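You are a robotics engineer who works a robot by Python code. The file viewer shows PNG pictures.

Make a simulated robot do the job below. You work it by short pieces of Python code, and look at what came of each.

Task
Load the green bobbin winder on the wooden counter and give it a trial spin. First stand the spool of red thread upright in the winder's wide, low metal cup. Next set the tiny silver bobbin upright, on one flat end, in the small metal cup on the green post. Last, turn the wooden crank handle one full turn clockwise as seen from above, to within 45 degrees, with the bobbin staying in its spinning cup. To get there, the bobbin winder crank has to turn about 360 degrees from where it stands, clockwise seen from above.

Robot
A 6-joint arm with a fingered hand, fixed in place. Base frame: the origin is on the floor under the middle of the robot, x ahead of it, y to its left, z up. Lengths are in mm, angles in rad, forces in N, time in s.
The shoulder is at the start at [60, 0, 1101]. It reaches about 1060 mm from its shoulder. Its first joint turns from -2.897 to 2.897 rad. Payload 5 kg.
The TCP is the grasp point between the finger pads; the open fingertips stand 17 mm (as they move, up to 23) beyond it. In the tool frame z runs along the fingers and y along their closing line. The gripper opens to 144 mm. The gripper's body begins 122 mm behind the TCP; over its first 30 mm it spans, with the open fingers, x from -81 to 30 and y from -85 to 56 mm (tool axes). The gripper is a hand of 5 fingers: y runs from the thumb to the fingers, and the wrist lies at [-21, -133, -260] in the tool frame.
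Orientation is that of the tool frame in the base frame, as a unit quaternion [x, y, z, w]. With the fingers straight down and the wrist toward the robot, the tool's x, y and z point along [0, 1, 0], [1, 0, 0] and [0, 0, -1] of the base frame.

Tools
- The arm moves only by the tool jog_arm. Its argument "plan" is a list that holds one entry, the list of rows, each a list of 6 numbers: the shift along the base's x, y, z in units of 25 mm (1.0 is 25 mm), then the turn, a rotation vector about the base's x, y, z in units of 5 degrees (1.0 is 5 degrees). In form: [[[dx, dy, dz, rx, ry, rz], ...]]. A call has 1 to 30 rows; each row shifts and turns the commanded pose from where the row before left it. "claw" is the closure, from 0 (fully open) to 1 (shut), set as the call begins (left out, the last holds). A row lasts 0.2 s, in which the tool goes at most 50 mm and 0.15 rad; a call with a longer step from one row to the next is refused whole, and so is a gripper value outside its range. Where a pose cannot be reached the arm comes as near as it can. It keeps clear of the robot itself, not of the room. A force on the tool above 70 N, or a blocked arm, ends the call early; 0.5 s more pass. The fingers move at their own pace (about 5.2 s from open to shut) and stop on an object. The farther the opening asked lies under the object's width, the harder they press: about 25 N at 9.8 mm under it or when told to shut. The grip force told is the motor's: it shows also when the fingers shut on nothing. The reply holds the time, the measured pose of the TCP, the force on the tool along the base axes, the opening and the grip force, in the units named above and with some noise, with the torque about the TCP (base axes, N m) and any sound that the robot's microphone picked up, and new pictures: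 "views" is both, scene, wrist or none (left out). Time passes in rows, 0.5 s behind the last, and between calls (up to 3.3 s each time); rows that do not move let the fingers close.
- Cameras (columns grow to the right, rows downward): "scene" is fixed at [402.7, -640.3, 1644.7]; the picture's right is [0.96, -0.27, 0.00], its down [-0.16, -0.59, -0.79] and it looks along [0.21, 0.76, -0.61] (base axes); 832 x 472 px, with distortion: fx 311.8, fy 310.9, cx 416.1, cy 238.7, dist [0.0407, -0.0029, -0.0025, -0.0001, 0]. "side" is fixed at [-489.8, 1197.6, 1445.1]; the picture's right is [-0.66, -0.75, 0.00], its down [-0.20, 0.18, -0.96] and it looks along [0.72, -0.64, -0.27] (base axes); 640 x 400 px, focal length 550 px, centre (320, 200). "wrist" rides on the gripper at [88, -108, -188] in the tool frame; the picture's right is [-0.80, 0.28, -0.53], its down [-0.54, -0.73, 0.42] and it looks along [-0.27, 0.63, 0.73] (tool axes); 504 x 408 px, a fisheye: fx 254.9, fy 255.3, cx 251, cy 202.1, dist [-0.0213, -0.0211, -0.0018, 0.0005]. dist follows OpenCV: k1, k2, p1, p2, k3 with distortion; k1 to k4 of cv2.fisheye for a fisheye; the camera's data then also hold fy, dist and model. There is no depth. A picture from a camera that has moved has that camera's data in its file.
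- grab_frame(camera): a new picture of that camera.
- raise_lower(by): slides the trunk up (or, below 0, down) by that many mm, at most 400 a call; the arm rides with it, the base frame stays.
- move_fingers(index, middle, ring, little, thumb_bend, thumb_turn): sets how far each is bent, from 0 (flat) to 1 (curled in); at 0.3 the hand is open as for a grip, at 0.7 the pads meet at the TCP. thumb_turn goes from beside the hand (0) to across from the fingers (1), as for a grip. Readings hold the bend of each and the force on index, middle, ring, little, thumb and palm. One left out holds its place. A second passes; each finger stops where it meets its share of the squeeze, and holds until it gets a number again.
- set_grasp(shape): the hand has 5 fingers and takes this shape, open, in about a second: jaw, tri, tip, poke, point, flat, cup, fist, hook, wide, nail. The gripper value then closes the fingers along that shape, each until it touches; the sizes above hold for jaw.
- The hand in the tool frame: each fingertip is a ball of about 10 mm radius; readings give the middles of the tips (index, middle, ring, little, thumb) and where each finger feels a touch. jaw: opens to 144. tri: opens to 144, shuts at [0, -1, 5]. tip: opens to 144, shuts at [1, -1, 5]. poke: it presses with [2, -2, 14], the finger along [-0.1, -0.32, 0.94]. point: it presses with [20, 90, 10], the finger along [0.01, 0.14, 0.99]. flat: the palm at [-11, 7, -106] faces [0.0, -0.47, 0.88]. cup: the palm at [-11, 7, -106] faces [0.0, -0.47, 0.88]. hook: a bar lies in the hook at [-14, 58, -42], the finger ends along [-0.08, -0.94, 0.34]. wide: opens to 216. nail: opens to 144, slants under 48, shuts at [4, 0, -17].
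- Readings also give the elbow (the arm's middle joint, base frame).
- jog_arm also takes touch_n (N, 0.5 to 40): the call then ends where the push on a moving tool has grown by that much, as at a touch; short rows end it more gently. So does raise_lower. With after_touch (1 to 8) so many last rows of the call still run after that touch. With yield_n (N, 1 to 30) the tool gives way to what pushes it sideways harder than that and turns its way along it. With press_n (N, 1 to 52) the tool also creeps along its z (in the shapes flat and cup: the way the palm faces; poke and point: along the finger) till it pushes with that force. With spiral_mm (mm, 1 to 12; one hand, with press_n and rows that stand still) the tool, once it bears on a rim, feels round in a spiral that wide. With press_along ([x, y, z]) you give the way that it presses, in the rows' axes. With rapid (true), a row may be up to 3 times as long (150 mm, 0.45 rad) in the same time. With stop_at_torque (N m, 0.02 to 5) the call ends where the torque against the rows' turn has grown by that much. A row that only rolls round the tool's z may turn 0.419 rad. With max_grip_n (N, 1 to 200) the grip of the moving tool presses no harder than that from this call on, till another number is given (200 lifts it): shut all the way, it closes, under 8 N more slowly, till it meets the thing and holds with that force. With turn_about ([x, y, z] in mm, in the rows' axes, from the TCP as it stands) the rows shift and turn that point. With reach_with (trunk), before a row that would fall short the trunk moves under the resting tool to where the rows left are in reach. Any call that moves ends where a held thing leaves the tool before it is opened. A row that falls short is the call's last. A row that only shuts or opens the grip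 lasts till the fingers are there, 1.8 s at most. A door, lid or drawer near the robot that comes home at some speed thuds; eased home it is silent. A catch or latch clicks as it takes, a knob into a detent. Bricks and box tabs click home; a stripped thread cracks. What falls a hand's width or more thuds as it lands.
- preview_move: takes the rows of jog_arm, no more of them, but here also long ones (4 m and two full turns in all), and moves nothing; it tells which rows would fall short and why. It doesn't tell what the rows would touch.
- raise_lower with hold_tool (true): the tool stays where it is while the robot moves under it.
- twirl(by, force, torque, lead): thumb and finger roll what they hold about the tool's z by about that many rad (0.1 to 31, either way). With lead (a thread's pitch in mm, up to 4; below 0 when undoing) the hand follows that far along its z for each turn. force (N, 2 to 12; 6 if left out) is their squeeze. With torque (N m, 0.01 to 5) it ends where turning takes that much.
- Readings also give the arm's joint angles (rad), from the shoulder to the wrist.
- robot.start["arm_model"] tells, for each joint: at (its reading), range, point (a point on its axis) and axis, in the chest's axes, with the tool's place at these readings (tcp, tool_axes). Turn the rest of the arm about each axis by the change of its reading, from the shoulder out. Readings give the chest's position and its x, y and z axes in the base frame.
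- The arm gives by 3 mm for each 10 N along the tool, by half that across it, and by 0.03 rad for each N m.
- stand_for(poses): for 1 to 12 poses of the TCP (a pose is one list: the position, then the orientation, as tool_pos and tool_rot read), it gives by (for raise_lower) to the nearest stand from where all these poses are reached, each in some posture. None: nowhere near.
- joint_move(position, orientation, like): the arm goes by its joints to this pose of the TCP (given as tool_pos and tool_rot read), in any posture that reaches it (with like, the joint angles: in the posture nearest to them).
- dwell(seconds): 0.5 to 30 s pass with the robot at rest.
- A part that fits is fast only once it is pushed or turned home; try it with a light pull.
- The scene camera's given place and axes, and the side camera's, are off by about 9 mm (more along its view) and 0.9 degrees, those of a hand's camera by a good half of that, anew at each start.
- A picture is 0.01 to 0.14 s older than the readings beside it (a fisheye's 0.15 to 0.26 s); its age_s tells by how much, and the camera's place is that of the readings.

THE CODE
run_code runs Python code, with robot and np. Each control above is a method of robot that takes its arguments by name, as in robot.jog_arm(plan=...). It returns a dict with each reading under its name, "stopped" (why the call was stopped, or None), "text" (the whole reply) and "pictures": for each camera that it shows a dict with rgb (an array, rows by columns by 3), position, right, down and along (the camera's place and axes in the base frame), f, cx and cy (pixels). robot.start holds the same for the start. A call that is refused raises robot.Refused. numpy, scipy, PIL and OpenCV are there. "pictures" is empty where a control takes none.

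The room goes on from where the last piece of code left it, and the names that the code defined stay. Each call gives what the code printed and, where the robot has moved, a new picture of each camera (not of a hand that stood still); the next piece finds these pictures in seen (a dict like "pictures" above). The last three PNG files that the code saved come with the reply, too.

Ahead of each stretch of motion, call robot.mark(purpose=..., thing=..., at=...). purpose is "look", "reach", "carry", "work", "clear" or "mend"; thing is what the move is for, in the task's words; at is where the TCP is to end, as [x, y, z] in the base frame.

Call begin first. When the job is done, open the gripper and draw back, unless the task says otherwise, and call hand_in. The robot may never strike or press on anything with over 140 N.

Request:
begin()

```text
The code runs in /workdir/runs/start0.
t: 0.0
tool_pos: [122.8, 439.8, 1280.9]
tool_rot: [0.707, 0.707, 0.0, 0.001]
contact_force: [-0.3, 0.8, 0.1]
torque: [0.01, -0.01, -0.03]
gripper_width: 143.5
finger_force: 0.0
shape: jaw
bend: [0.3, 0.3, 0.3, 0.3, 0.3, 0.97]
finger forces: [0.0, 0.0, 0.0, 0.0, 0.0, 0.0]
fingertips: [[8.9, 81.6, 4.7], [-16.3, 82.1, 5.8], [-39.1, 82.7, 0.2], [-61.1, 80.2, -26.4], [0.5, -83.3, 2.6]]
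joint angles: [-1.738, -0.056, 0.0, 1.515, -1.422, 2.196, 0.862]
elbow: [58.0, 18.4, 1457.6]
trunk travel left (down, up): [-510.0, 80.0]
chest position: [-1.5, 1.5, 1101.9]
chest axes: [[1.0, -0.0002, 0.0004], [0.0002, 1.0, -0.0014], [-0.0004, 0.0014, 1.0]]
at 0 s; pictures: scene, wrist, side
```

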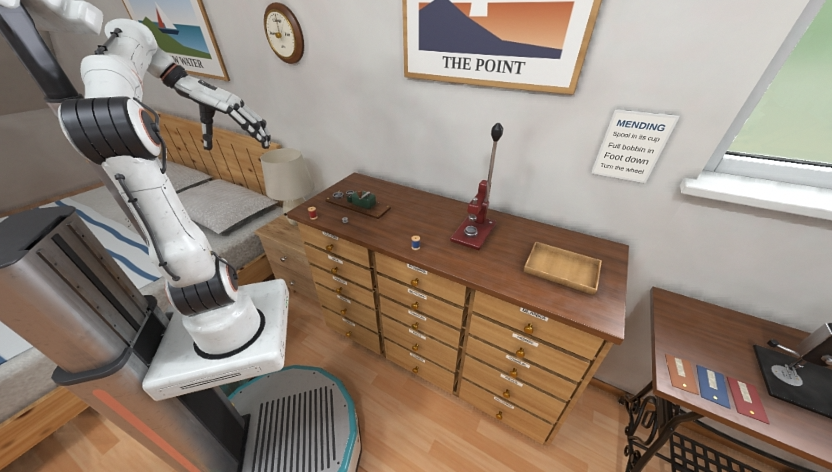

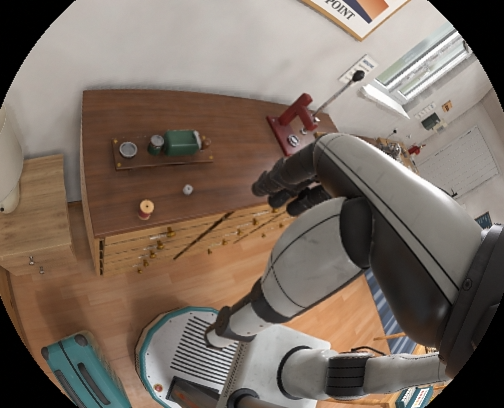

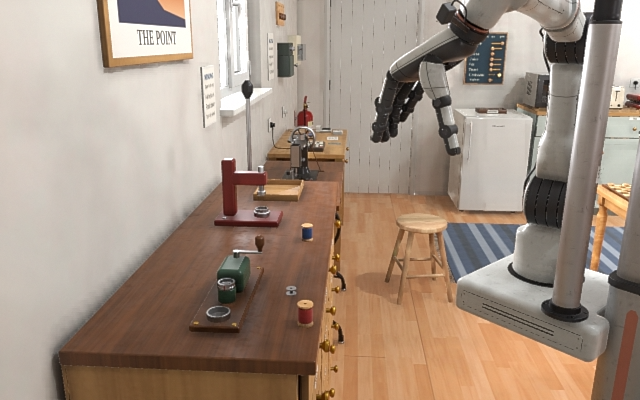

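```python
import numpy as np, cv2
from PIL import Image
S=robot.start
print({k:v for k,v in S.items() if k not in('pictures','text')})
for c,p in S['pictures'].items():
    print(c,{k:(v if k!='rgb' else v.shape) for k,v in p.items()})
def crop(p,box,name,s=6):
    im=Image.fromarray(np.asarray(p['rgb']).astype(np.uint8)).crop(box)
    im=im.resize((im.width*s,im.height*s),Image.BICUBIC); im.save(name)
P=S['pictures']
crop(P['side'],(175,215,335,345),'side.png',7)
crop(P['scene'],(295,170,405,240),'scene.png',10)
crop(P['wrist'],(100,115,230,230),'wrist.png',8)
```

```text
{'stopped': None, 't': 0.0, 'tool_pos': [122.8, 439.8, 1280.9], 'tool_rot': [0.707, 0.707, 0.0, 0.001], 'contact_force': [-0.3, 0.8, 0.1], 'torque': [0.01, -0.01, -0.03], 'gripper_width': 143.5, 'finger_force': 0.0, 'shape': 'jaw', 'bend': [0.3, 0.3, 0.3, 0.3, 0.3, 0.97], 'finger forces': [0.0, 0.0, 0.0, 0.0, 0.0, 0.0], 'fingertips': [[8.9, 81.6, 4.7], [-16.3, 82.1, 5.8], [-39.1, 82.7, 0.2], [-61.1, 80.2, -26.4], [0.5, -83.3, 2.6]], 'joint angles': [-1.738, -0.056, 0.0, 1.515, -1.422, 2.196, 0.862], 'elbow': [58.0, 18.4, 1457.6], 'trunk travel left (down, up)': [-510.0, 80.0], 'chest position': [-1.5, 1.5, 1101.9], 'chest axes': [[1.0, -0.0002, 0.0004], [0.0002, 1.0, -0.0014], [-0.0004, 0.0014, 1.0]], 'arm_model': {'at': [-1.73765, -0.05672, 0.0, 1.51512, -1.42279, 2.1958, 0.86272], 'range': [[-2.86234, 2.86234], [-1.46608, 2.05949], [0.0, 0.0], [0.03491, 2.56563], [-2.86234, 2.86234], [-2.86234, 2.86234], [-3.00197, 3.00197]], 'point': [[60.4, -1.3, -171.4], [60.5, -1.6, 0.2], [61.5, -7.6, 106.2], [57.5, 16.7, 355.6], [36.5, 140.9, 409.4], [-9.5, 414.3, 441.1], [32.6, 414.4, 385.2]], 'axis': [[-0.0004, 0.0014, -1.0], [-0.9861, -0.1661, 0.0002], [0.0, 0.0, 0.0], [-0.9861, -0.1661, 0.0002], [-0.165, 0.9797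, 0.1137], [-0.2247, 0.5648, -0.794], [0.6013, 0.0015, -0.799]], 'slides': [False, False, False, False, False, False, False], 'tcp': [123.7, 436.1, 180.9], 'tool_axes': [[0.0002, 1.0, 0.0021], [1.0, -0.0002, -0.0006], [-0.0006, 0.0021, -1.0]]}}
scene {'position': array([ 402.7, -640.3, 1644.7]), 'right': array([ 0.9635, -0.2677,  0.    ]), 'down': array([-0.164 , -0.5903, -0.7904]), 'along': array([ 0.2115,  0.7615, -0.6126]), 'f': 311.8, 'cx': 416.1, 'cy': 238.7, 'fy': 310.9, 'dist': array([ 0.0407, -0.0029, -0.0025, -0.0001,  0.    ]), 'model': 'radial', 'age_s': 0.046, 'rgb': (472, 832, 3)}
wrist {'position': array([  13.2,  526.9, 1470.3]), 'right': array([ 0.2851, -0.796 ,  0.534 ]), 'down': array([-0.7251, -0.5434, -0.423 ]), 'along': array([ 0.6269, -0.2665, -0.7321]), 'f': 254.9, 'cx': 251.0, 'cy': 202.1, 'fy': 255.3, 'dist': array([-0.0213, -0.0211, -0.0018,  0.0005]), 'model': 'fisheye', 'age_s': 0.178, 'rgb': (408, 504, 3)}
side {'position': array([-489.8, 1197.6, 1445.1]), 'right': array([-0.662 , -0.7495,  0.    ]), 'down': array([-0.2043,  0.1805, -0.9621]), 'along': array([ 0.7211, -0.6369, -0.2726]), 'f': 549.5, 'cx': 320.0, 'cy': 200.0, 'age_s': 0.053, 'rgb': (400, 640, 3)}
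at 0 s; pictures: side.png, scene.png, wrist.png
```

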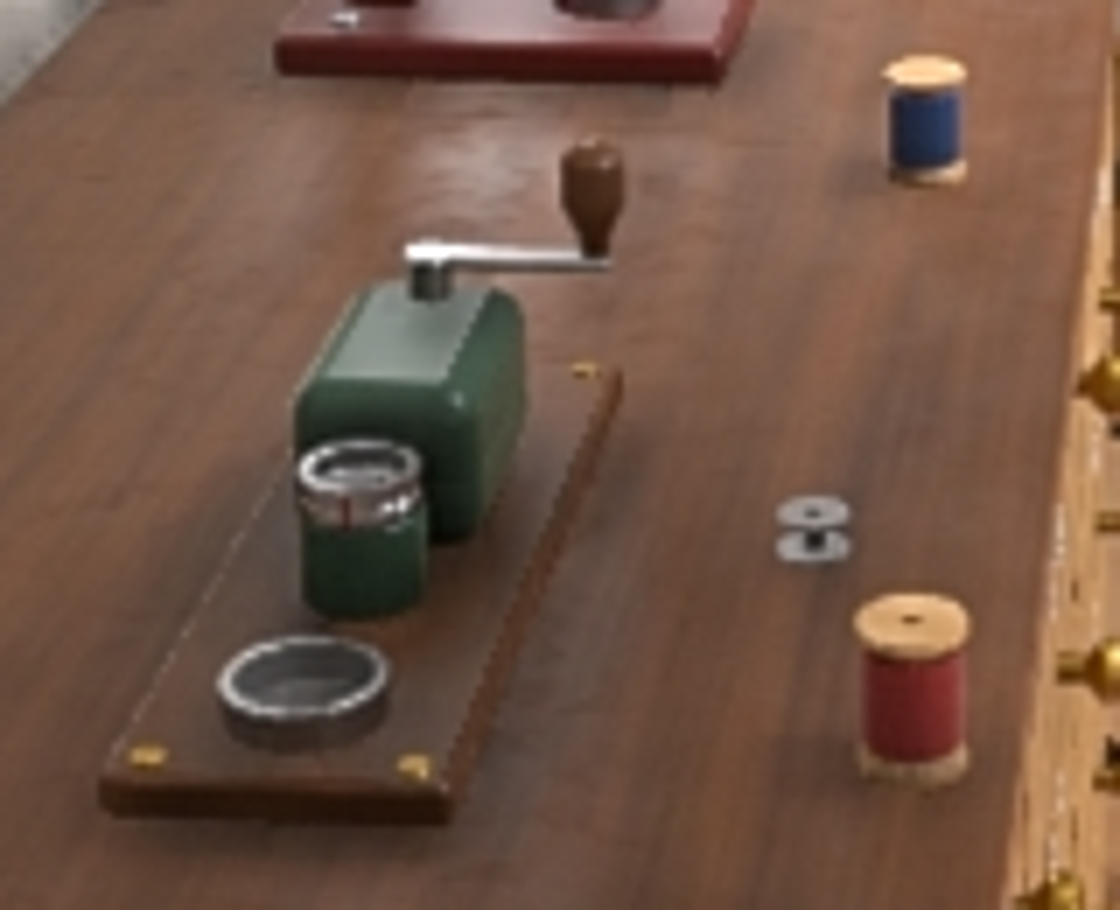

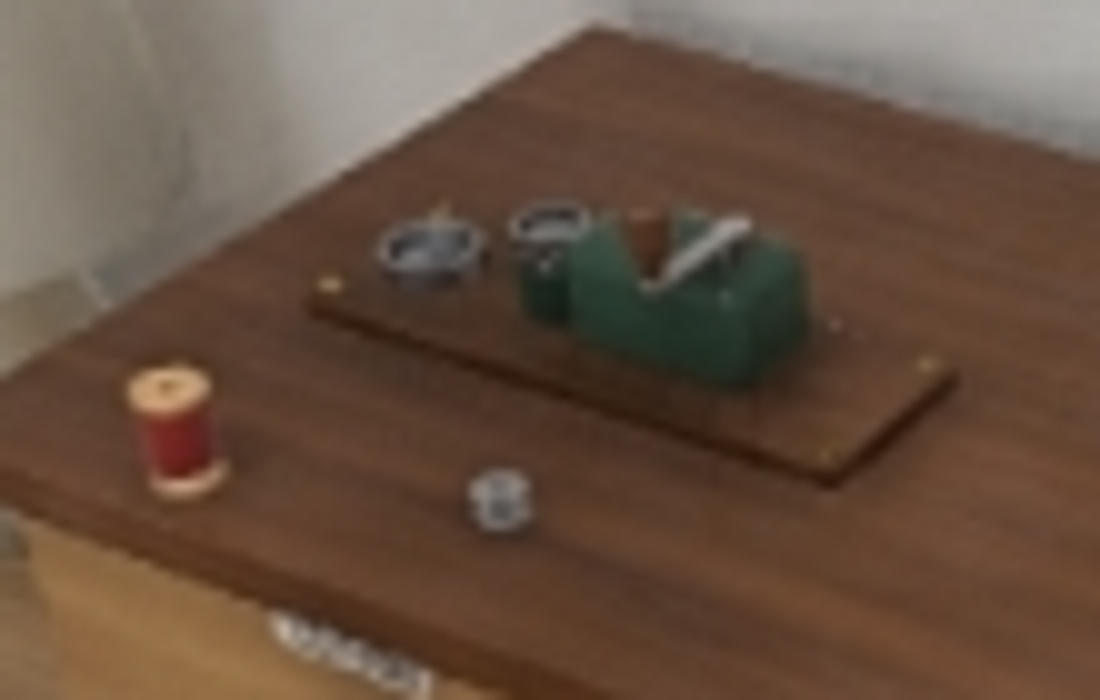

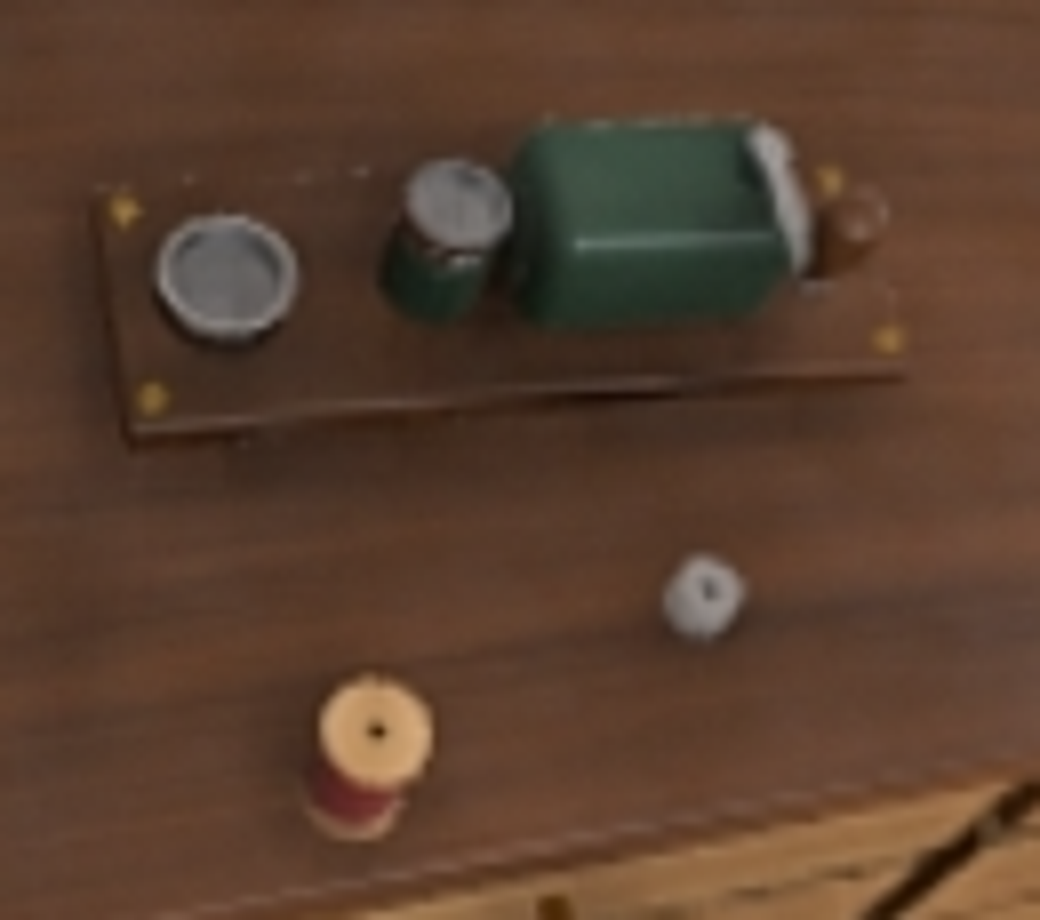

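```python
from scipy.spatial.transform import Rotation as Rot
from scipy.optimize import least_squares
np.set_printoptions(precision=2,suppress=True,linewidth=150)
def camR(p): 
    M=np.array([p['right'],p['down'],p['along']],float).T
    u,_,vt=np.linalg.svd(M); return u@vt
def proj(p,X,dr=None,dt=None):
    R=camR(p); t=np.array(p['position'],float)
    if dt is not None: t=t+R@dt
    if dr is not None: R=R@Rot.from_rotvec(dr).as_matrix()
    X=np.atleast_2d(np.array(X,float))
    c=(X-t)@R
    fy=p.get('fy',p['f'])
    m=p.get('model')
    if m=='fisheye':
        r=np.hypot(c[:,0],c[:,1]); th=np.arctan2(r,c[:,2]); k=p['dist']
        td=th*(1+k[0]*th**2+k[1]*th**4+k[2]*th**6+k[3]*th**8)
        x=c[:,0]/np.maximum(r,1e-9)*td; y=c[:,1]/np.maximum(r,1e-9)*td
    else:
        x=c[:,0]/c[:,2]; y=c[:,1]/c[:,2]
        if m=='radial':
            k1,k2,p1,p2,k3=p['dist']; r2=x*x+y*y; g=1+k1*r2+k2*r2**2+k3*r2**3
            x,y=x*g+2*p1*x*y+p2*(r2+2*x*x), y*g+p1*(r2+2*y*y)+2*p2*x*y
    return np.c_[p['f']*x+p['cx'],fy*y+p['cy']]
def uv(X,Y,box,s): return (box[0]+X/s-0.5,box[1]+Y/s-0.5)
bs=(175,215);bc=(295,170);bw=(100,115)
obs0={
 'spool':dict(side=uv(912,620,bs,7),scene=uv(170,387,bc,10),wrist=uv(377,731,bw,8)),
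 'bob':dict(side=uv(813,513,bs,7),scene=uv(499,486,bc,10),wrist=uv(709,589,bw,8)),
 'cupL':dict(side=uv(303,678,bs,7),scene=uv(431,248,bc,10),wrist=uv(227,276,bw,8)),
 'cupS':dict(side=uv(359,466,bs,7),scene=uv(551,222,bc,10),wrist=uv(459,205,bw,8)),
 's1':dict(side=uv(147,755,bs,7),scene=uv(441,213,bc,10),wrist=uv(124,210,bw,8)),
 's2':dict(side=uv(414,767,bs,7),scene=uv(331,285,bc,10),wrist=uv(151,398,bw,8)),
 's3':dict(side=uv(585,371,bs,7),scene=uv(824,455,bc,10),wrist=uv(888,339,bw,8)),
 's4':dict(scene=uv(928,363,bc,10),wrist=uv(829,181,bw,8)),
 'knob':dict(side=uv(593,165,bs,7),scene=uv(647,226,bc,10),wrist=uv(853,220,bw,8)),
 'hub':dict(side=uv(430,250,bs,7),scene=uv(735,226,bc,10),wrist=uv(770,145,bw,8)),
}
def tri(ol):
    f=lambda X:np.concatenate([proj(p,X)[0]-np.array(u) for p,u in ol])
    r=least_squares(f,[300,450,900]); return r.x,r.fun
X0={}
for k,o in obs0.items():
    X0[k],e=tri([(P[c],u) for c,u in o.items()]); print(k,X0[k],e)
names=list(obs0); cams=['side','scene','wrist']
def res(v):
    r=[]
    cp={c:v[6*i:6*i+6] for i,c in enumerate(cams)}
    for c in cams:
        k=0.55 if c=='wrist' else 1
        r+=list(cp[c][:3]/(np.radians(0.55)*k))+list(cp[c][3:]/(np.array([5,5,8])*k))
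    for j,n in enumerate(names):
        X=v[18+3*j:21+3*j]
        for c,u in obs0[n].items():
            r+=list((proj(P[c],X,cp[c][:3],cp[c][3:])[0]-u)/0.3)
    return np.array(r)
r=least_squares(res,np.r_[np.zeros(18),np.concatenate([X0[n] for n in names])],x_scale='jac')
print(r.cost); 
for i,c in enumerate(cams): print(c,np.degrees(r.x[6*i:6*i+3]),r.x[6*i+3:6*i+6])
C=np.linalg.inv(r.jac.T@r.jac)
for j,n in enumerate(names): print(n,r.x[18+3*j:21+3*j],np.sqrt(np.diag(C))[18+3*j:21+3*j])
X1={n:r.x[18+3*j:21+3*j] for j,n in enumerate(names)}
```

```text
spool [277.93 561.82 947.25] [-0.71  1.07 -0.68 -2.34  1.46  0.82]
bob [404.44 498.33 916.18] [-0.86  1.23 -0.43 -2.37  1.68  1.17]
cupL [392.02 691.81 928.92] [-0.14  1.26 -0.69 -2.77  1.62  0.39]
cupS [444.36 639.49 961.09] [-0.49  1.32 -1.   -2.45  1.77  0.56]
s1 [397.23 739.32 919.62] [-0.11  1.18 -1.03 -2.43  1.73  0.14]
s2 [344.23 686.18 918.56] [-0.28  1.1  -0.84 -2.57  1.63  0.46]
s3 [542.19 489.96 917.96] [-0.79  1.71 -0.11 -3.28  2.03  1.61]
s4 [602.55 550.76 906.94] [ 0.67 -1.05 -0.24  0.85]
knob [ 480.68  526.8  1018.84] [-0.95  2.04 -0.69 -3.56  2.14  1.3 ]
hub [518.82 565.49 989.34] [-0.9   1.63 -0.95 -2.8   2.08  1.09]
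12.266634180836995
side [-0.38 -0.32 -0.24] [-0.03  1.17  0.63]
scene [ 0.29 -0.03 -0.46] [ 1.92 -3.76 -1.08]
wrist [-0.24 -0.03  0.41] [-0.18  1.01  0.32]
spool [279.11 565.77 940.94] [4.01 3.72 4.56]
bob [406.02 502.6  909.71] [4.39 3.95 4.82]
cupL [394.15 696.82 921.76] [4.51 4.03 4.93]
cupS [447.03 644.09 954.06] [4.56 3.99 4.82]
s1 [399.31 744.7  912.37] [4.61 4.14 5.04]
s2 [345.89 691.14 911.57] [4.37 3.98 4.89]
s3 [544.45 494.71 911.3 ] [4.86 4.16 5.07]
s4 [598.31 549.11 912.8 ] [5.08 4.42 5.25]
knob [ 483.33  530.51 1012.65] [4.45 3.87 4.54]
hub [521.75 569.76 982.71] [4.7  4.01 4.78]
at 0 s; pictures: none, as the robot has not moved
```

```python
R0=Rot.from_matrix(np.array([[0,1,0],[1,0,0],[0,0,-1]],float).T)
def Ryaw(d): return Rot.from_euler('z',d,degrees=True)*R0
def rows_between(wps):
    rows=[]
    for (p0,r0),(p1,r1) in zip(wps[:-1],wps[1:]):
        rows.append([float(x) for x in np.r_[(np.array(p1)-np.array(p0))/25,np.degrees((r1*r0.inv()).as_rotvec())/5]])
    return rows
p0=np.array(S['tool_pos'])
Y=Ryaw(45)
w=[(p0,R0),([279,566,1030],Y),([279,566,935],Y),([279,566,1000],Y),([394,697,1000],Y),([394,697,948],Y),([394,697,1060],Y),([406,503,1060],Y),([406,503,915],Y),([406,503,1050],Y),([447,644,1050],Y),([447,644,965],Y),([447,644,1060],Y),([483,530,1015],Y),([483,609,1015],Y),([561,609,1015],Y),([561,531,1015],Y),([483,530,1015],Y)]
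r=robot.preview_move(plan=[rows_between(w)]); print(r['text'])
# average several frames for less grain
def avg(cam,n=6):
    fr=[robot.grab_frame(camera=cam) for _ in range(n)]
    ps=[f['pictures'][cam] for f in fr]
    p=dict(ps[-1]); p['rgb']=np.mean([np.asarray(q['rgb'],float) for q in ps],0)
    for k in('position','right','down','along'): p[k]=np.mean([q[k] for q in ps],0)
    return p,fr
pp,fr=avg('wrist',3); print(fr[-1]['text']); print([ (f['pictures']['wrist']['position'],f['pictures']['wrist']['along']*1000) for f in fr])
```

```text
every row is in reach
fingertips at the last pose, as now bent (base frame): [[534.0, 592.0, 1010.0], [553.0, 575.0, 1009.0], [570.0, 560.0, 1015.0], [583.0, 542.0, 1041.0], [425.0, 470.0, 1012.0]]
taken
[(array([  13.2,  526.9, 1470.3]), array([ 626.9, -266.5, -732.1])), (array([  13.2,  526.9, 1470.3]), array([ 626.9, -266.5, -732.1])), (array([  13.2,  526.9, 1470.3]), array([ 626.9, -266.5, -732.1]))]
at 0 s; pictures: scene, wrist, side
```

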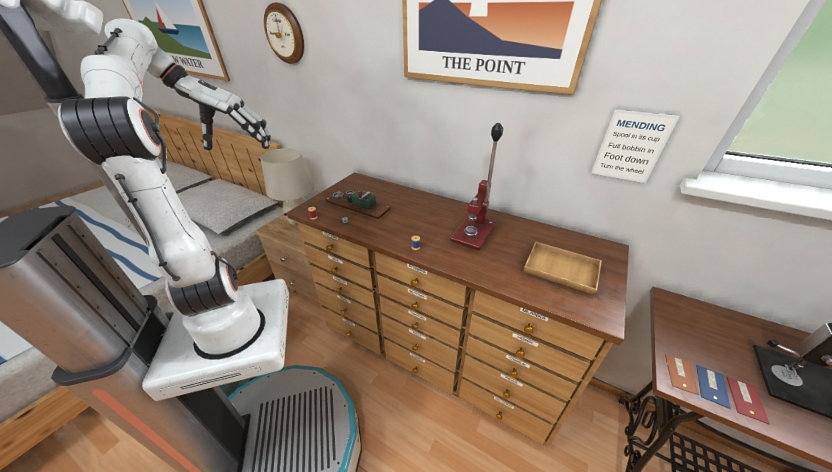

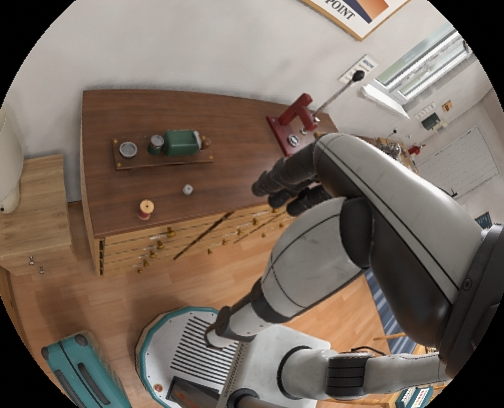

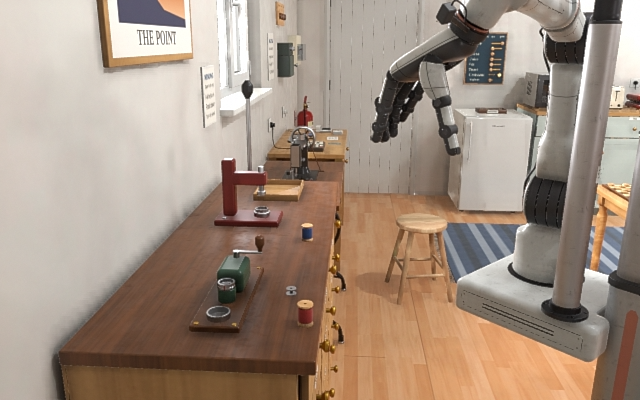

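```python
from scipy.interpolate import CubicSpline, PchipInterpolator
cmd={'p':np.array(S['tool_pos'],float),'R':R0}
LOG=[]
def ease(n): 
    t=np.linspace(0,1,n+1); return 0.5-0.5*np.cos(np.pi*t)
def bez(ctrl,t):
    c=[np.array(x,float) for x in ctrl]
    while len(c)>1: c=[(1-t)*a+t*b for a,b in zip(c[:-1],c[1:])]
    return c[0]
def go(p,R=None,n=10,via=(),tail=0,show=True,**kw):
    R=cmd['R'] if R is None else R
    dv=(R*cmd['R'].inv()).as_rotvec()
    w=[(bez([cmd['p'],*via,p],s),Rot.from_rotvec(dv*s)*cmd['R']) for s in ease(n)]
    rows=rows_between(w)+[[0.]*6]*tail
    r=robot.jog_arm(plan=[rows],**kw); LOG.append(r)
    if r['stopped']: cmd['p']=np.array(r['tool_pos'],float); cmd['R']=Rot.from_quat(r['tool_rot'])
    else: cmd['p']=np.array(p,float); cmd['R']=R
    if show: print(r['text'])
    return r
robot.mark(purpose='reach',thing='spool of red thread',at=[279,566,934])
r=robot.set_grasp(shape='tip'); print(r['text'])
r1=go([279,566,1000],Ryaw(45),n=16,via=[[279,566,1150]],claw=0.58,tail=1)
```

```text
t: 0.9
tool_pos: [122.7, 440.0, 1280.9]
tool_rot: [0.708, 0.706, -0.002, 0.002]
contact_force: [-1.4, -0.5, 0.6]
torque: [0.03, -0.01, 0.03]
gripper_width: 139.9
finger_force: 0.2
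shape: tip
bend: [0.32, 0.9, 0.94, 0.93, 0.31, 0.97]
finger forces: [0.0, 0.1, 0.1, 0.1, 0.1, 0.0]
fingertips: [[-0.3, 75.3, 5.3], [-12.7, -5.3, -60.0], [-36.3, -10.3, -76.3], [-52.2, -14.8, -79.5], [0.5, -83.3, 2.6]]
joint angles: [-1.737, -0.054, 0.0, 1.513, -1.426, 2.199, 0.86]
elbow: [55.3, 18.4, 1456.4]
trunk travel left (down, up): [-510.0, 80.0]
chest position: [-1.5, 1.5, 1101.9]
chest axes: [[1.0, 0.0, 0.0005], [0.0, 1.0, -0.0014], [-0.0005, 0.0014, 1.0]]
t: 5.2
tool_pos: [279.1, 564.6, 999.1]
tool_rot: [0.383, 0.924, -0.003, 0.001]
contact_force: [0.5, 0.0, 0.5]
torque: [0.02, -0.01, 0.01]
gripper_width: 59.6
finger_force: 0.1
shape: tip
bend: [0.53, 0.93, 0.95, 0.96, 0.54, 1.0]
finger forces: [0.0, 0.1, 0.0, 0.0, 0.1, 0.1]
fingertips: [[-0.3, 39.0, 6.2], [-13.2, -6.1, -66.9], [-36.1, -10.4, -78.5], [-51.8, -11.6, -88.1], [0.4, -40.8, 4.4]]
joint angles: [-1.272, 0.187, 0.0, 1.93, -0.759, 0.602, 0.785]
elbow: [92.3, 98.5, 1442.8]
joints allow a turn about the tool's z of: [2.269, -0.175]
trunk travel left (down, up): [-510.0, 80.0]
chest position: [-1.0, 1.8, 1101.9]
chest axes: [[1.0, 0.0, 0.0], [0.0, 1.0, -0.0017], [0.0, 0.0017, 1.0]]
at 5 s; pictures: scene, wrist, side
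```

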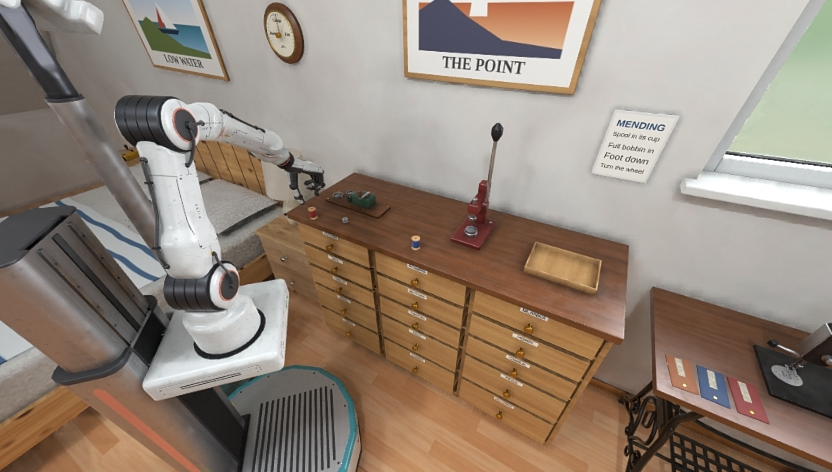

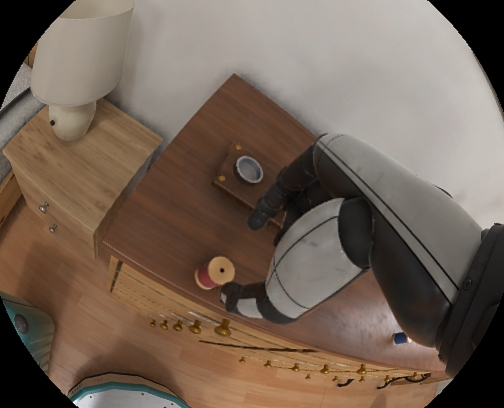

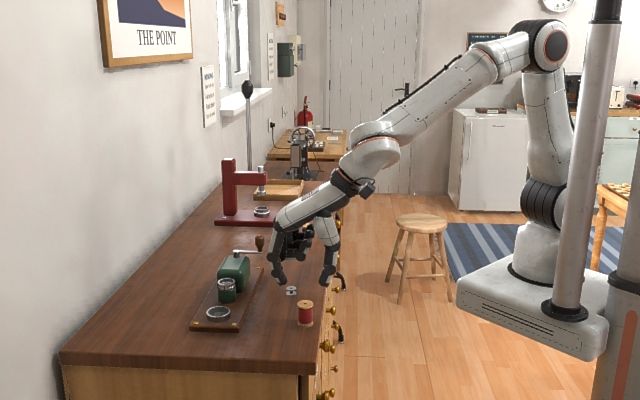

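```python
def snap(n=4):
    return {c:avg(c,n)[0] for c in('wrist','side','scene')}
def tipsW(r):
    R=Rot.from_quat(r['tool_rot']); return R.apply(np.array(r['fingertips']))+np.array(r['tool_pos'])
P1=snap()
print({k:v for k,v in P1['wrist'].items() if k!='rgb'}); print(seen['wrist']['position'])
print(tipsW(r1)); print(proj(P1['wrist'],tipsW(r1)[[0,4]]), proj(P1['side'],tipsW(r1)[[0,4]]))
crop(P1['wrist'],(180,135,300,320),'wrist.png',7)
crop(P1['side'],(250,235,350,335),'side.png',10)
crop(P1['scene'],(280,160,360,230),'scene.png',12)
```

```text
{'position': array([ 141.1,  550.5, 1190.6]), 'right': array([ 0.76, -0.36,  0.54]), 'down': array([-0.13, -0.9 , -0.42]), 'along': array([ 0.63,  0.25, -0.73]), 'f': 254.9, 'cx': 251.0, 'cy': 202.1, 'fy': 255.3, 'dist': array([-0.02, -0.02, -0.  ,  0.  ]), 'model': 'fisheye', 'age_s': 0.183}
[ 141.1  550.5 1190.6]
[[ 306.9   591.91  992.72]
 [ 284.14  551.37 1066.08]
 [ 297.29  532.21 1077.8 ]
 [ 307.54  520.31 1087.47]
 [ 249.95  536.02  994.89]]
[[256.64 225.93]
 [231.89 296.18]] [[282.76 282.74]
 [323.14 282.92]]
at 5 s; pictures: wrist.png, side.png, scene.png
```

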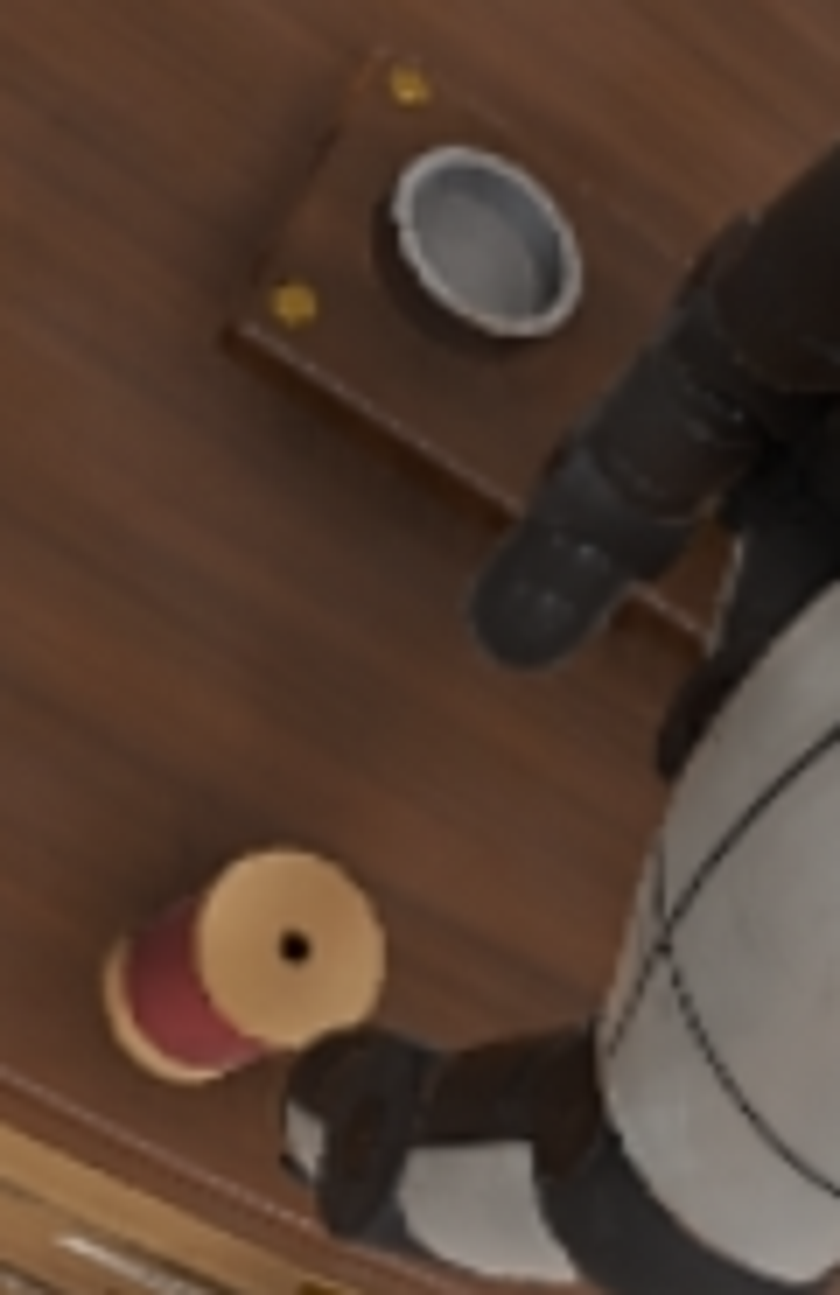

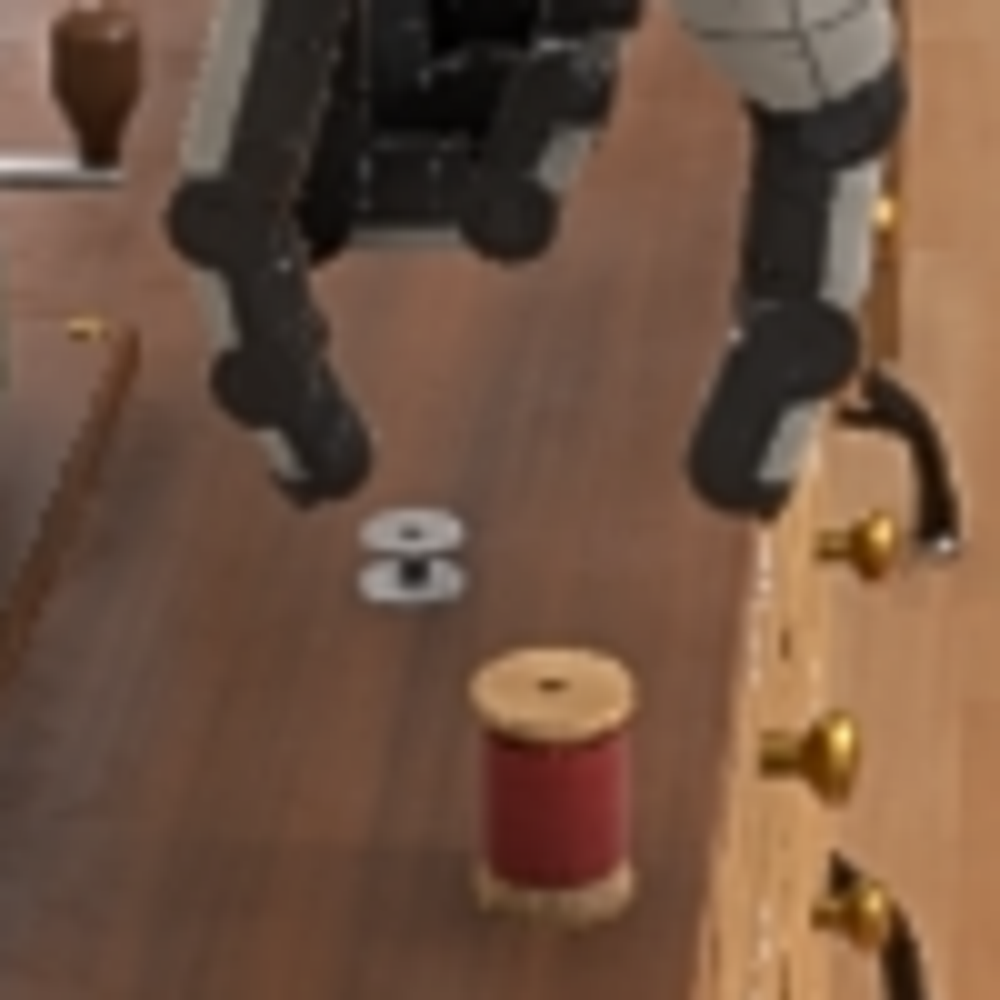

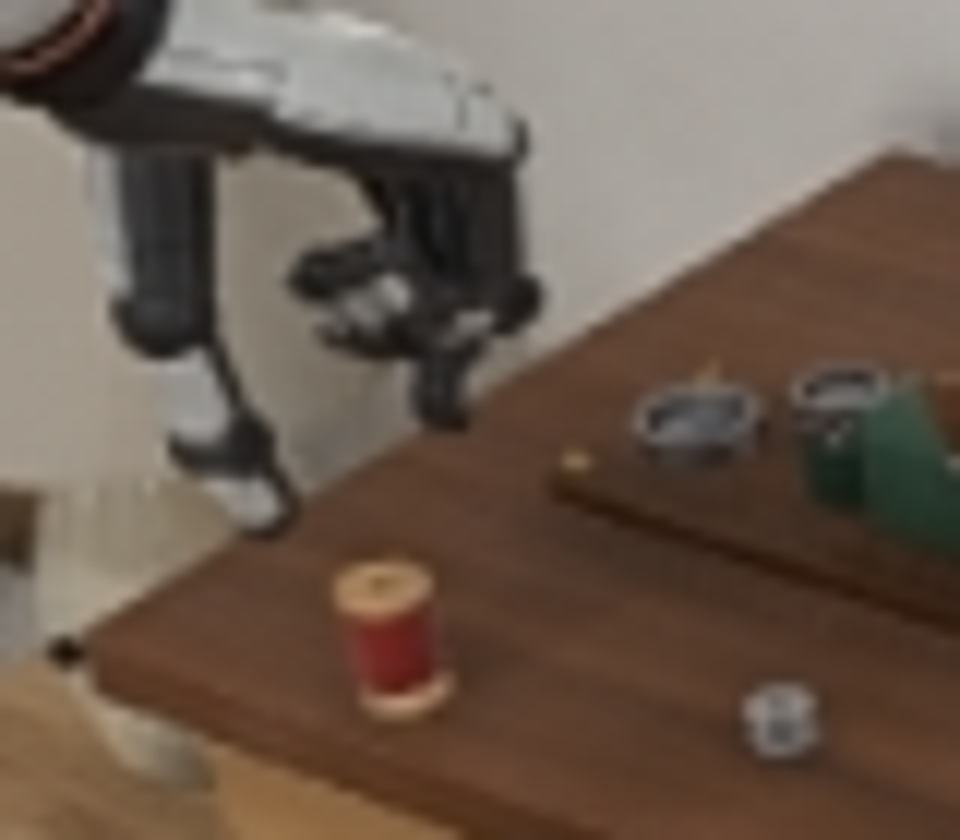

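```python
VIEWS={'side':P['side'],'scene':P['scene'],'w0':P['wrist'],'w1':P1['wrist']}
OBS=[]   # (name, view, uv, sigma)
for n,o in obs0.items():
    for c,u in o.items(): OBS.append((n,'w0' if c=='wrist' else c,u,0.6 if n in('knob','hub') else 0.3))
b=(180,135)
OBS+=[('spool','w1',uv(293,947,b,7),.3),('cupL','w1',uv(487,242,b,7),.3),('s1','w1',uv(408,85,b,7),.3),('s2','w1',uv(294,303,b,7),.3)]
T=tipsW(r1)
KN=[(T[0],'w1',uv(527,610,b,7),.8),(T[4],'w1',uv(355,1098,b,7),1.2),
    (T[0],'side',uv(325,455,(250,235),10),.6),(T[4],'side',uv(740,462,(250,235),10),.6),
    (T[0],'scene',uv(440,403,(280,160),12),.6),(T[4],'scene',uv(265,503,(280,160),12),.6)]
XE=dict(X1); CP={}; VP={}; EXTRA=[]
def camof(v): return 'wrist' if v[0]=='w' else v
def BA():
    names=sorted({o[0] for o in OBS}); wv=[v for v in VIEWS if v[0]=='w']
    nv=18+6*len(wv)
    def unpack(v):
        cp={c:v[6*i:6*i+6] for i,c in enumerate(cams)}
        vp={w:v[18+6*i:24+6*i] for i,w in enumerate(wv)}
        X={n:v[nv+3*j:nv+3+3*j] for j,n in enumerate(names)}
        return cp,vp,X
    def res(v,verbose=False):
        cp,vp,X=unpack(v); r=[]
        for c in cams:
            k=0.55 if c=='wrist' else 1
            r+=list(cp[c][:3]/(np.radians(0.55)*k))+list(cp[c][3:]/(np.array([5,5,8])*k))
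        for w in wv: r+=list(vp[w][:3]/0.0015)+list(vp[w][3:]/0.4)
        for n,w,u,s in OBS:
            d=cp[camof(w)]+vp.get(w,0); e=proj(VIEWS[w],X[n],d[:3],d[3:])[0]-u; r+=list(e/s)
            if verbose and np.abs(e/s).max()>1.7: print('  res',n,w,e)
        for Xk,w,u,s in KN:
            d=cp[camof(w)]; e=proj(VIEWS[w],Xk,d[:3],d[3:])[0]-u; r+=list(e/s)
            if verbose: print('  tip',w,e)
        for f in EXTRA: r+=list(np.atleast_1d(f(X)))
        return np.array(r)
    r=least_squares(res,np.r_[np.zeros(nv),np.concatenate([XE.get(n,[400,600,930]) for n in names])],x_scale='jac')
    cp,vp,X=unpack(r.x); res(r.x,True); C=np.sqrt(np.diag(np.linalg.inv(r.jac.T@r.jac)))
    print('cost',r.cost)
    for c in cams: print(c,np.degrees(cp[c][:3]),cp[c][3:])
    for j,n in enumerate(names): print(n,X[n],C[nv+3*j:nv+3+3*j])
    XE.update(X); CP.update(cp); VP.update(vp)
EXTRA.append(lambda X:np.array([X['s1'][2]-X['s2'][2],X['s2'][2]-X['s3'][2],X['s3'][2]-X['s4'][2]])/0.2)
BA()
def pj(p,cam,X): return proj(p,X,CP[cam][:3],CP[cam][3:])
def circ(c,r,n=60):
    t=np.linspace(0,2*np.pi,n); return np.array(c)+np.c_[r*np.cos(t),r*np.sin(t),0*t]
def overlay(p,cam,box,s,name,curves):
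    im=Image.fromarray(np.asarray(p['rgb']).astype(np.uint8)).crop(box)
    a=np.array(im.resize((im.width*s,im.height*s),Image.BICUBIC))
    for X in curves:
        q=(pj(p,cam,X)+0.5-np.array(box[:2]))*s
        for x,y in q: cv2.circle(a,(int(round(x)),int(round(y))),1,(0,255,255),-1)
    Image.fromarray(a).save(name)
Z=np.array([0,0,1.])
cv=[circ(XE['spool'],16),circ(XE['spool']-42*Z,16),circ(XE['cupL'],23),circ(XE['cupL'],19.5),circ(XE['cupL']-11*Z,23),circ(XE['bob'],11),circ(XE['bob']-12*Z,11),circ(XE['cupS'],17.5),circ(XE['cupS'],14)]
overlay(P1['wrist'],'wrist',(180,135,300,320),7,'wrist.png',cv)
overlay(P1['side'],'side',(185,235,335,340),8,'side.png',cv)
```

```text
res s3 scene [ 0.27 -0.62]
  tip w1 [ 0.08 -0.05]
  tip w1 [0.11 0.77]
  tip side [0.56 0.13]
  tip side [-0.37 -0.09]
  tip scene [-0.05  0.3 ]
  tip scene [ 0.04 -0.14]
cost 13.525395389822908
side [-0.27 -0.11 -0.39] [0.95 0.39 6.27]
scene [ 0.21 -0.05 -0.29] [ 0.84 -2.84 -1.55]
wrist [-0.37  0.27  0.37] [0.73 2.84 1.1 ]
bob [404.2  495.96 912.52] [1.32 1.09 1.26]
cupL [392.97 689.33 923.71] [1.32 1.04 1.31]
cupS [445.41 636.94 956.17] [1.46 1.15 1.33]
hub [519.73 562.78 984.84] [2.19 1.64 1.8 ]
knob [ 481.39  523.95 1014.78] [2.01 1.58 1.67]
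s1 [398.18 737.3  914.19] [1.38 1.18 1.25]
s2 [344.88 683.71 914.15] [1.15 0.98 1.24]
s3 [542.02 487.65 914.16] [1.66 1.35 1.25]
s4 [596.47 541.92 914.18] [1.91 1.64 1.26]
spool [277.89 559.44 943.59] [0.95 0.72 1.1 ]
at 5 s; pictures: wrist.png, side.png
```

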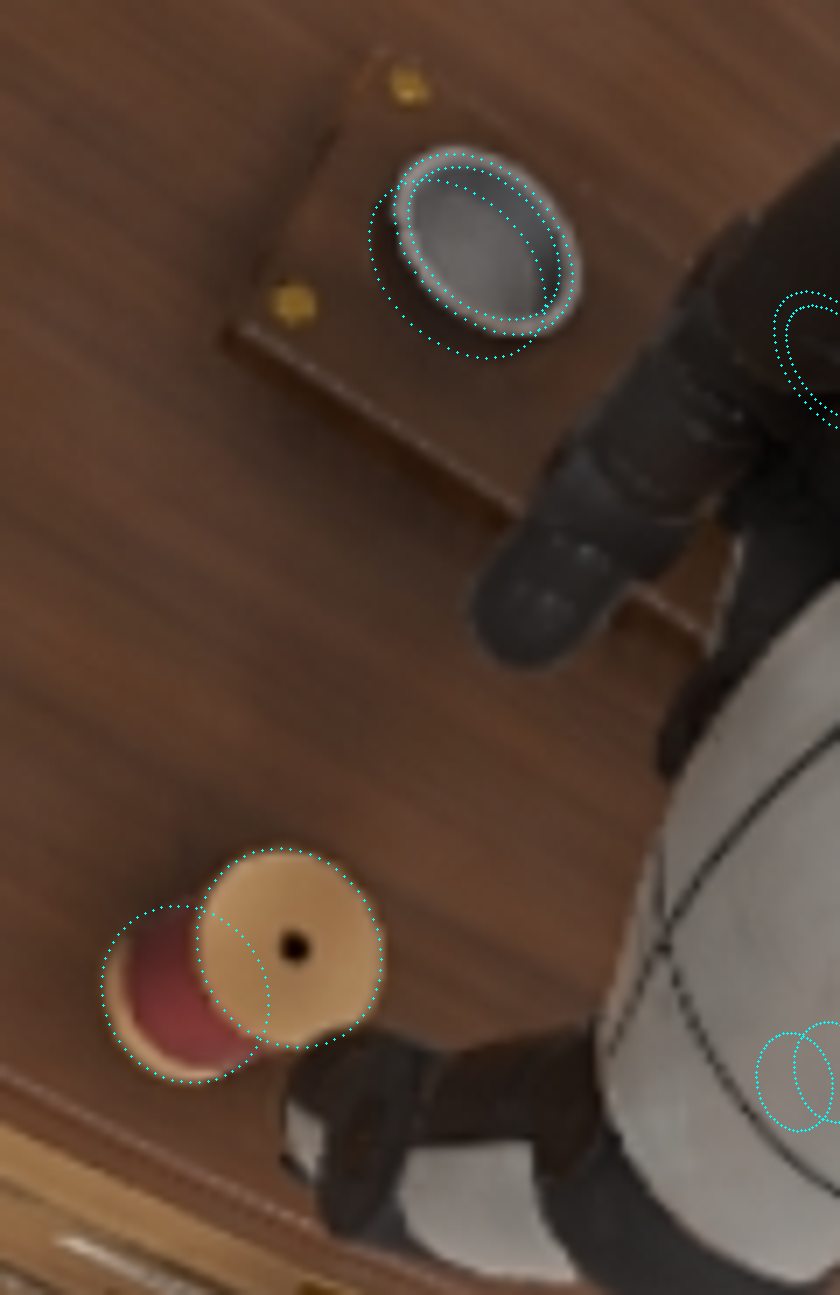

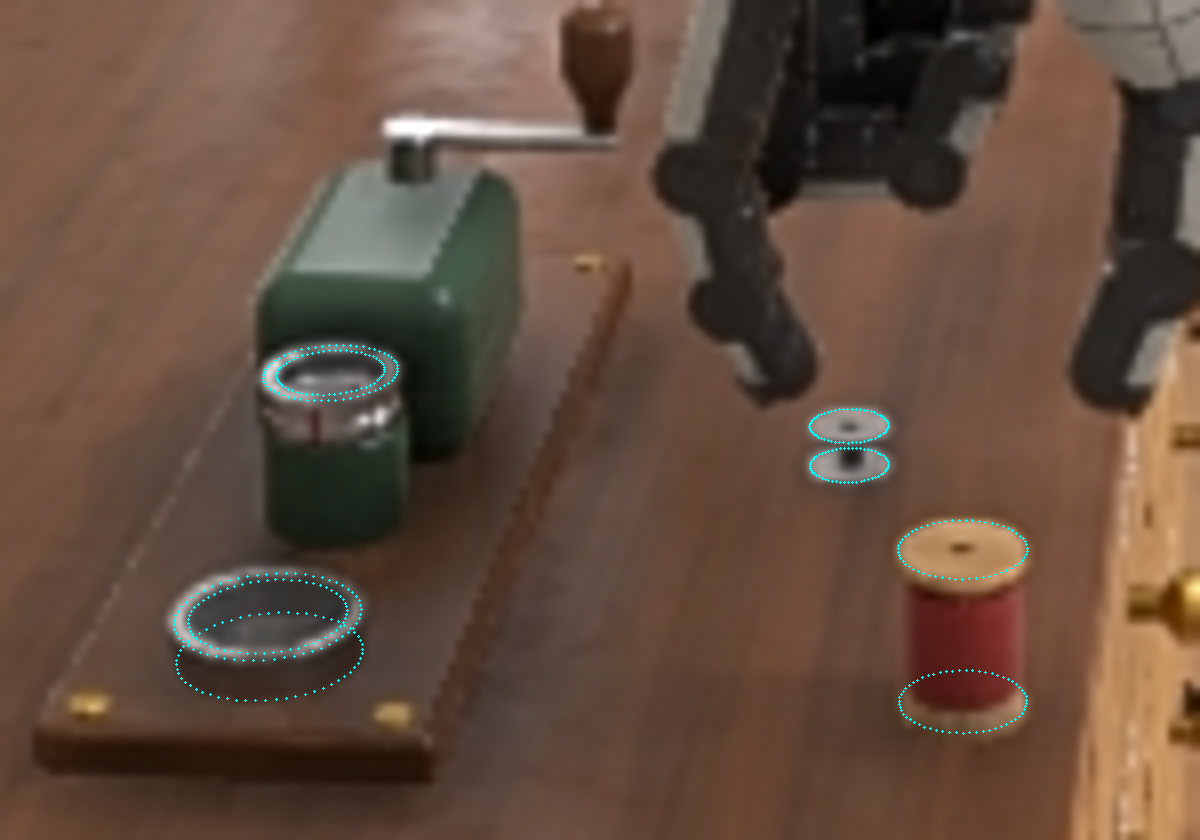

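```python
robot.mark(purpose='reach',thing='spool of red thread',at=[278.5,560.1,934])
r2=go([278.5,560.8,934.5],n=8,via=[[278.5,560.8,975]],tail=1)
P2=snap()
T=tipsW(r2); print(T[[0,4]],T[[0,4]].mean(0))
def ball(c,r,campos,n=24):
    d=np.array(c)-campos; d/=np.linalg.norm(d); a=np.cross(d,[0,0,1]); a/=np.linalg.norm(a); b=np.cross(d,a)
    t=np.linspace(0,2*np.pi,n)[:,None]; return c+r*(np.cos(t)*a+np.sin(t)*b)
def showall(PP,r,cv,c=None,hw=(55,40,28),tips=True):
    T=tipsW(r); c=T[[0,4]].mean(0) if c is None else c
    for cam,h in zip(('wrist','side','scene'),hw):
        u=np.round(pj(PP[cam],cam,c)[0]).astype(int); box=(int(u[0]-h),int(u[1]-h),int(u[0]+h),int(u[1]+h)); s=int(500/h)
        ex=[ball(T[0],9,PP[cam]['position']),ball(T[4],10,PP[cam]['position'])] if tips else []
        overlay(PP[cam],cam,box,s,cam+'.png',list(cv)+ex); print(cam,box,s)
showall(P2,r2,cv[:2])
```

```text
t: 7.1
tool_pos: [278.7, 561.3, 933.3]
tool_rot: [0.383, 0.924, -0.003, 0.001]
contact_force: [0.0, 0.2, 0.5]
torque: [-0.03, -0.01, 0.05]
gripper_width: 59.6
finger_force: 0.0
shape: tip
bend: [0.53, 0.93, 0.95, 0.96, 0.54, 1.0]
finger forces: [0.0, 0.0, 0.0, 0.1, 0.1, 0.0]
fingertips: [[-0.3, 39.0, 6.2], [-13.2, -6.1, -66.9], [-36.1, -10.4, -78.5], [-51.8, -11.6, -88.1], [0.4, -40.8, 4.4]]
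joint angles: [-1.271, 0.274, 0.0, 2.002, -0.929, 0.461, 1.052]
elbow: [100.7, 132.3, 1431.5]
joints allow a turn about the tool's z of: [3.491, -0.175]
trunk travel left (down, up): [-510.0, 80.0]
chest position: [0.9, 2.9, 1101.2]
chest axes: [[1.0, 0.0, -0.0001], [0.0, 1.0, -0.0019], [0.0001, 0.0019, 1.0]]
[[306.5  588.61 926.92]
 [249.55 532.72 929.09]] [278.03 560.67 928.  ]
wrist (190, 197, 300, 307) 9
side (264, 270, 344, 350) 12
scene (284, 183, 340, 239) 17
at 7 s; pictures: scene, wrist, side, wrist.png, side.png, scene.png
```

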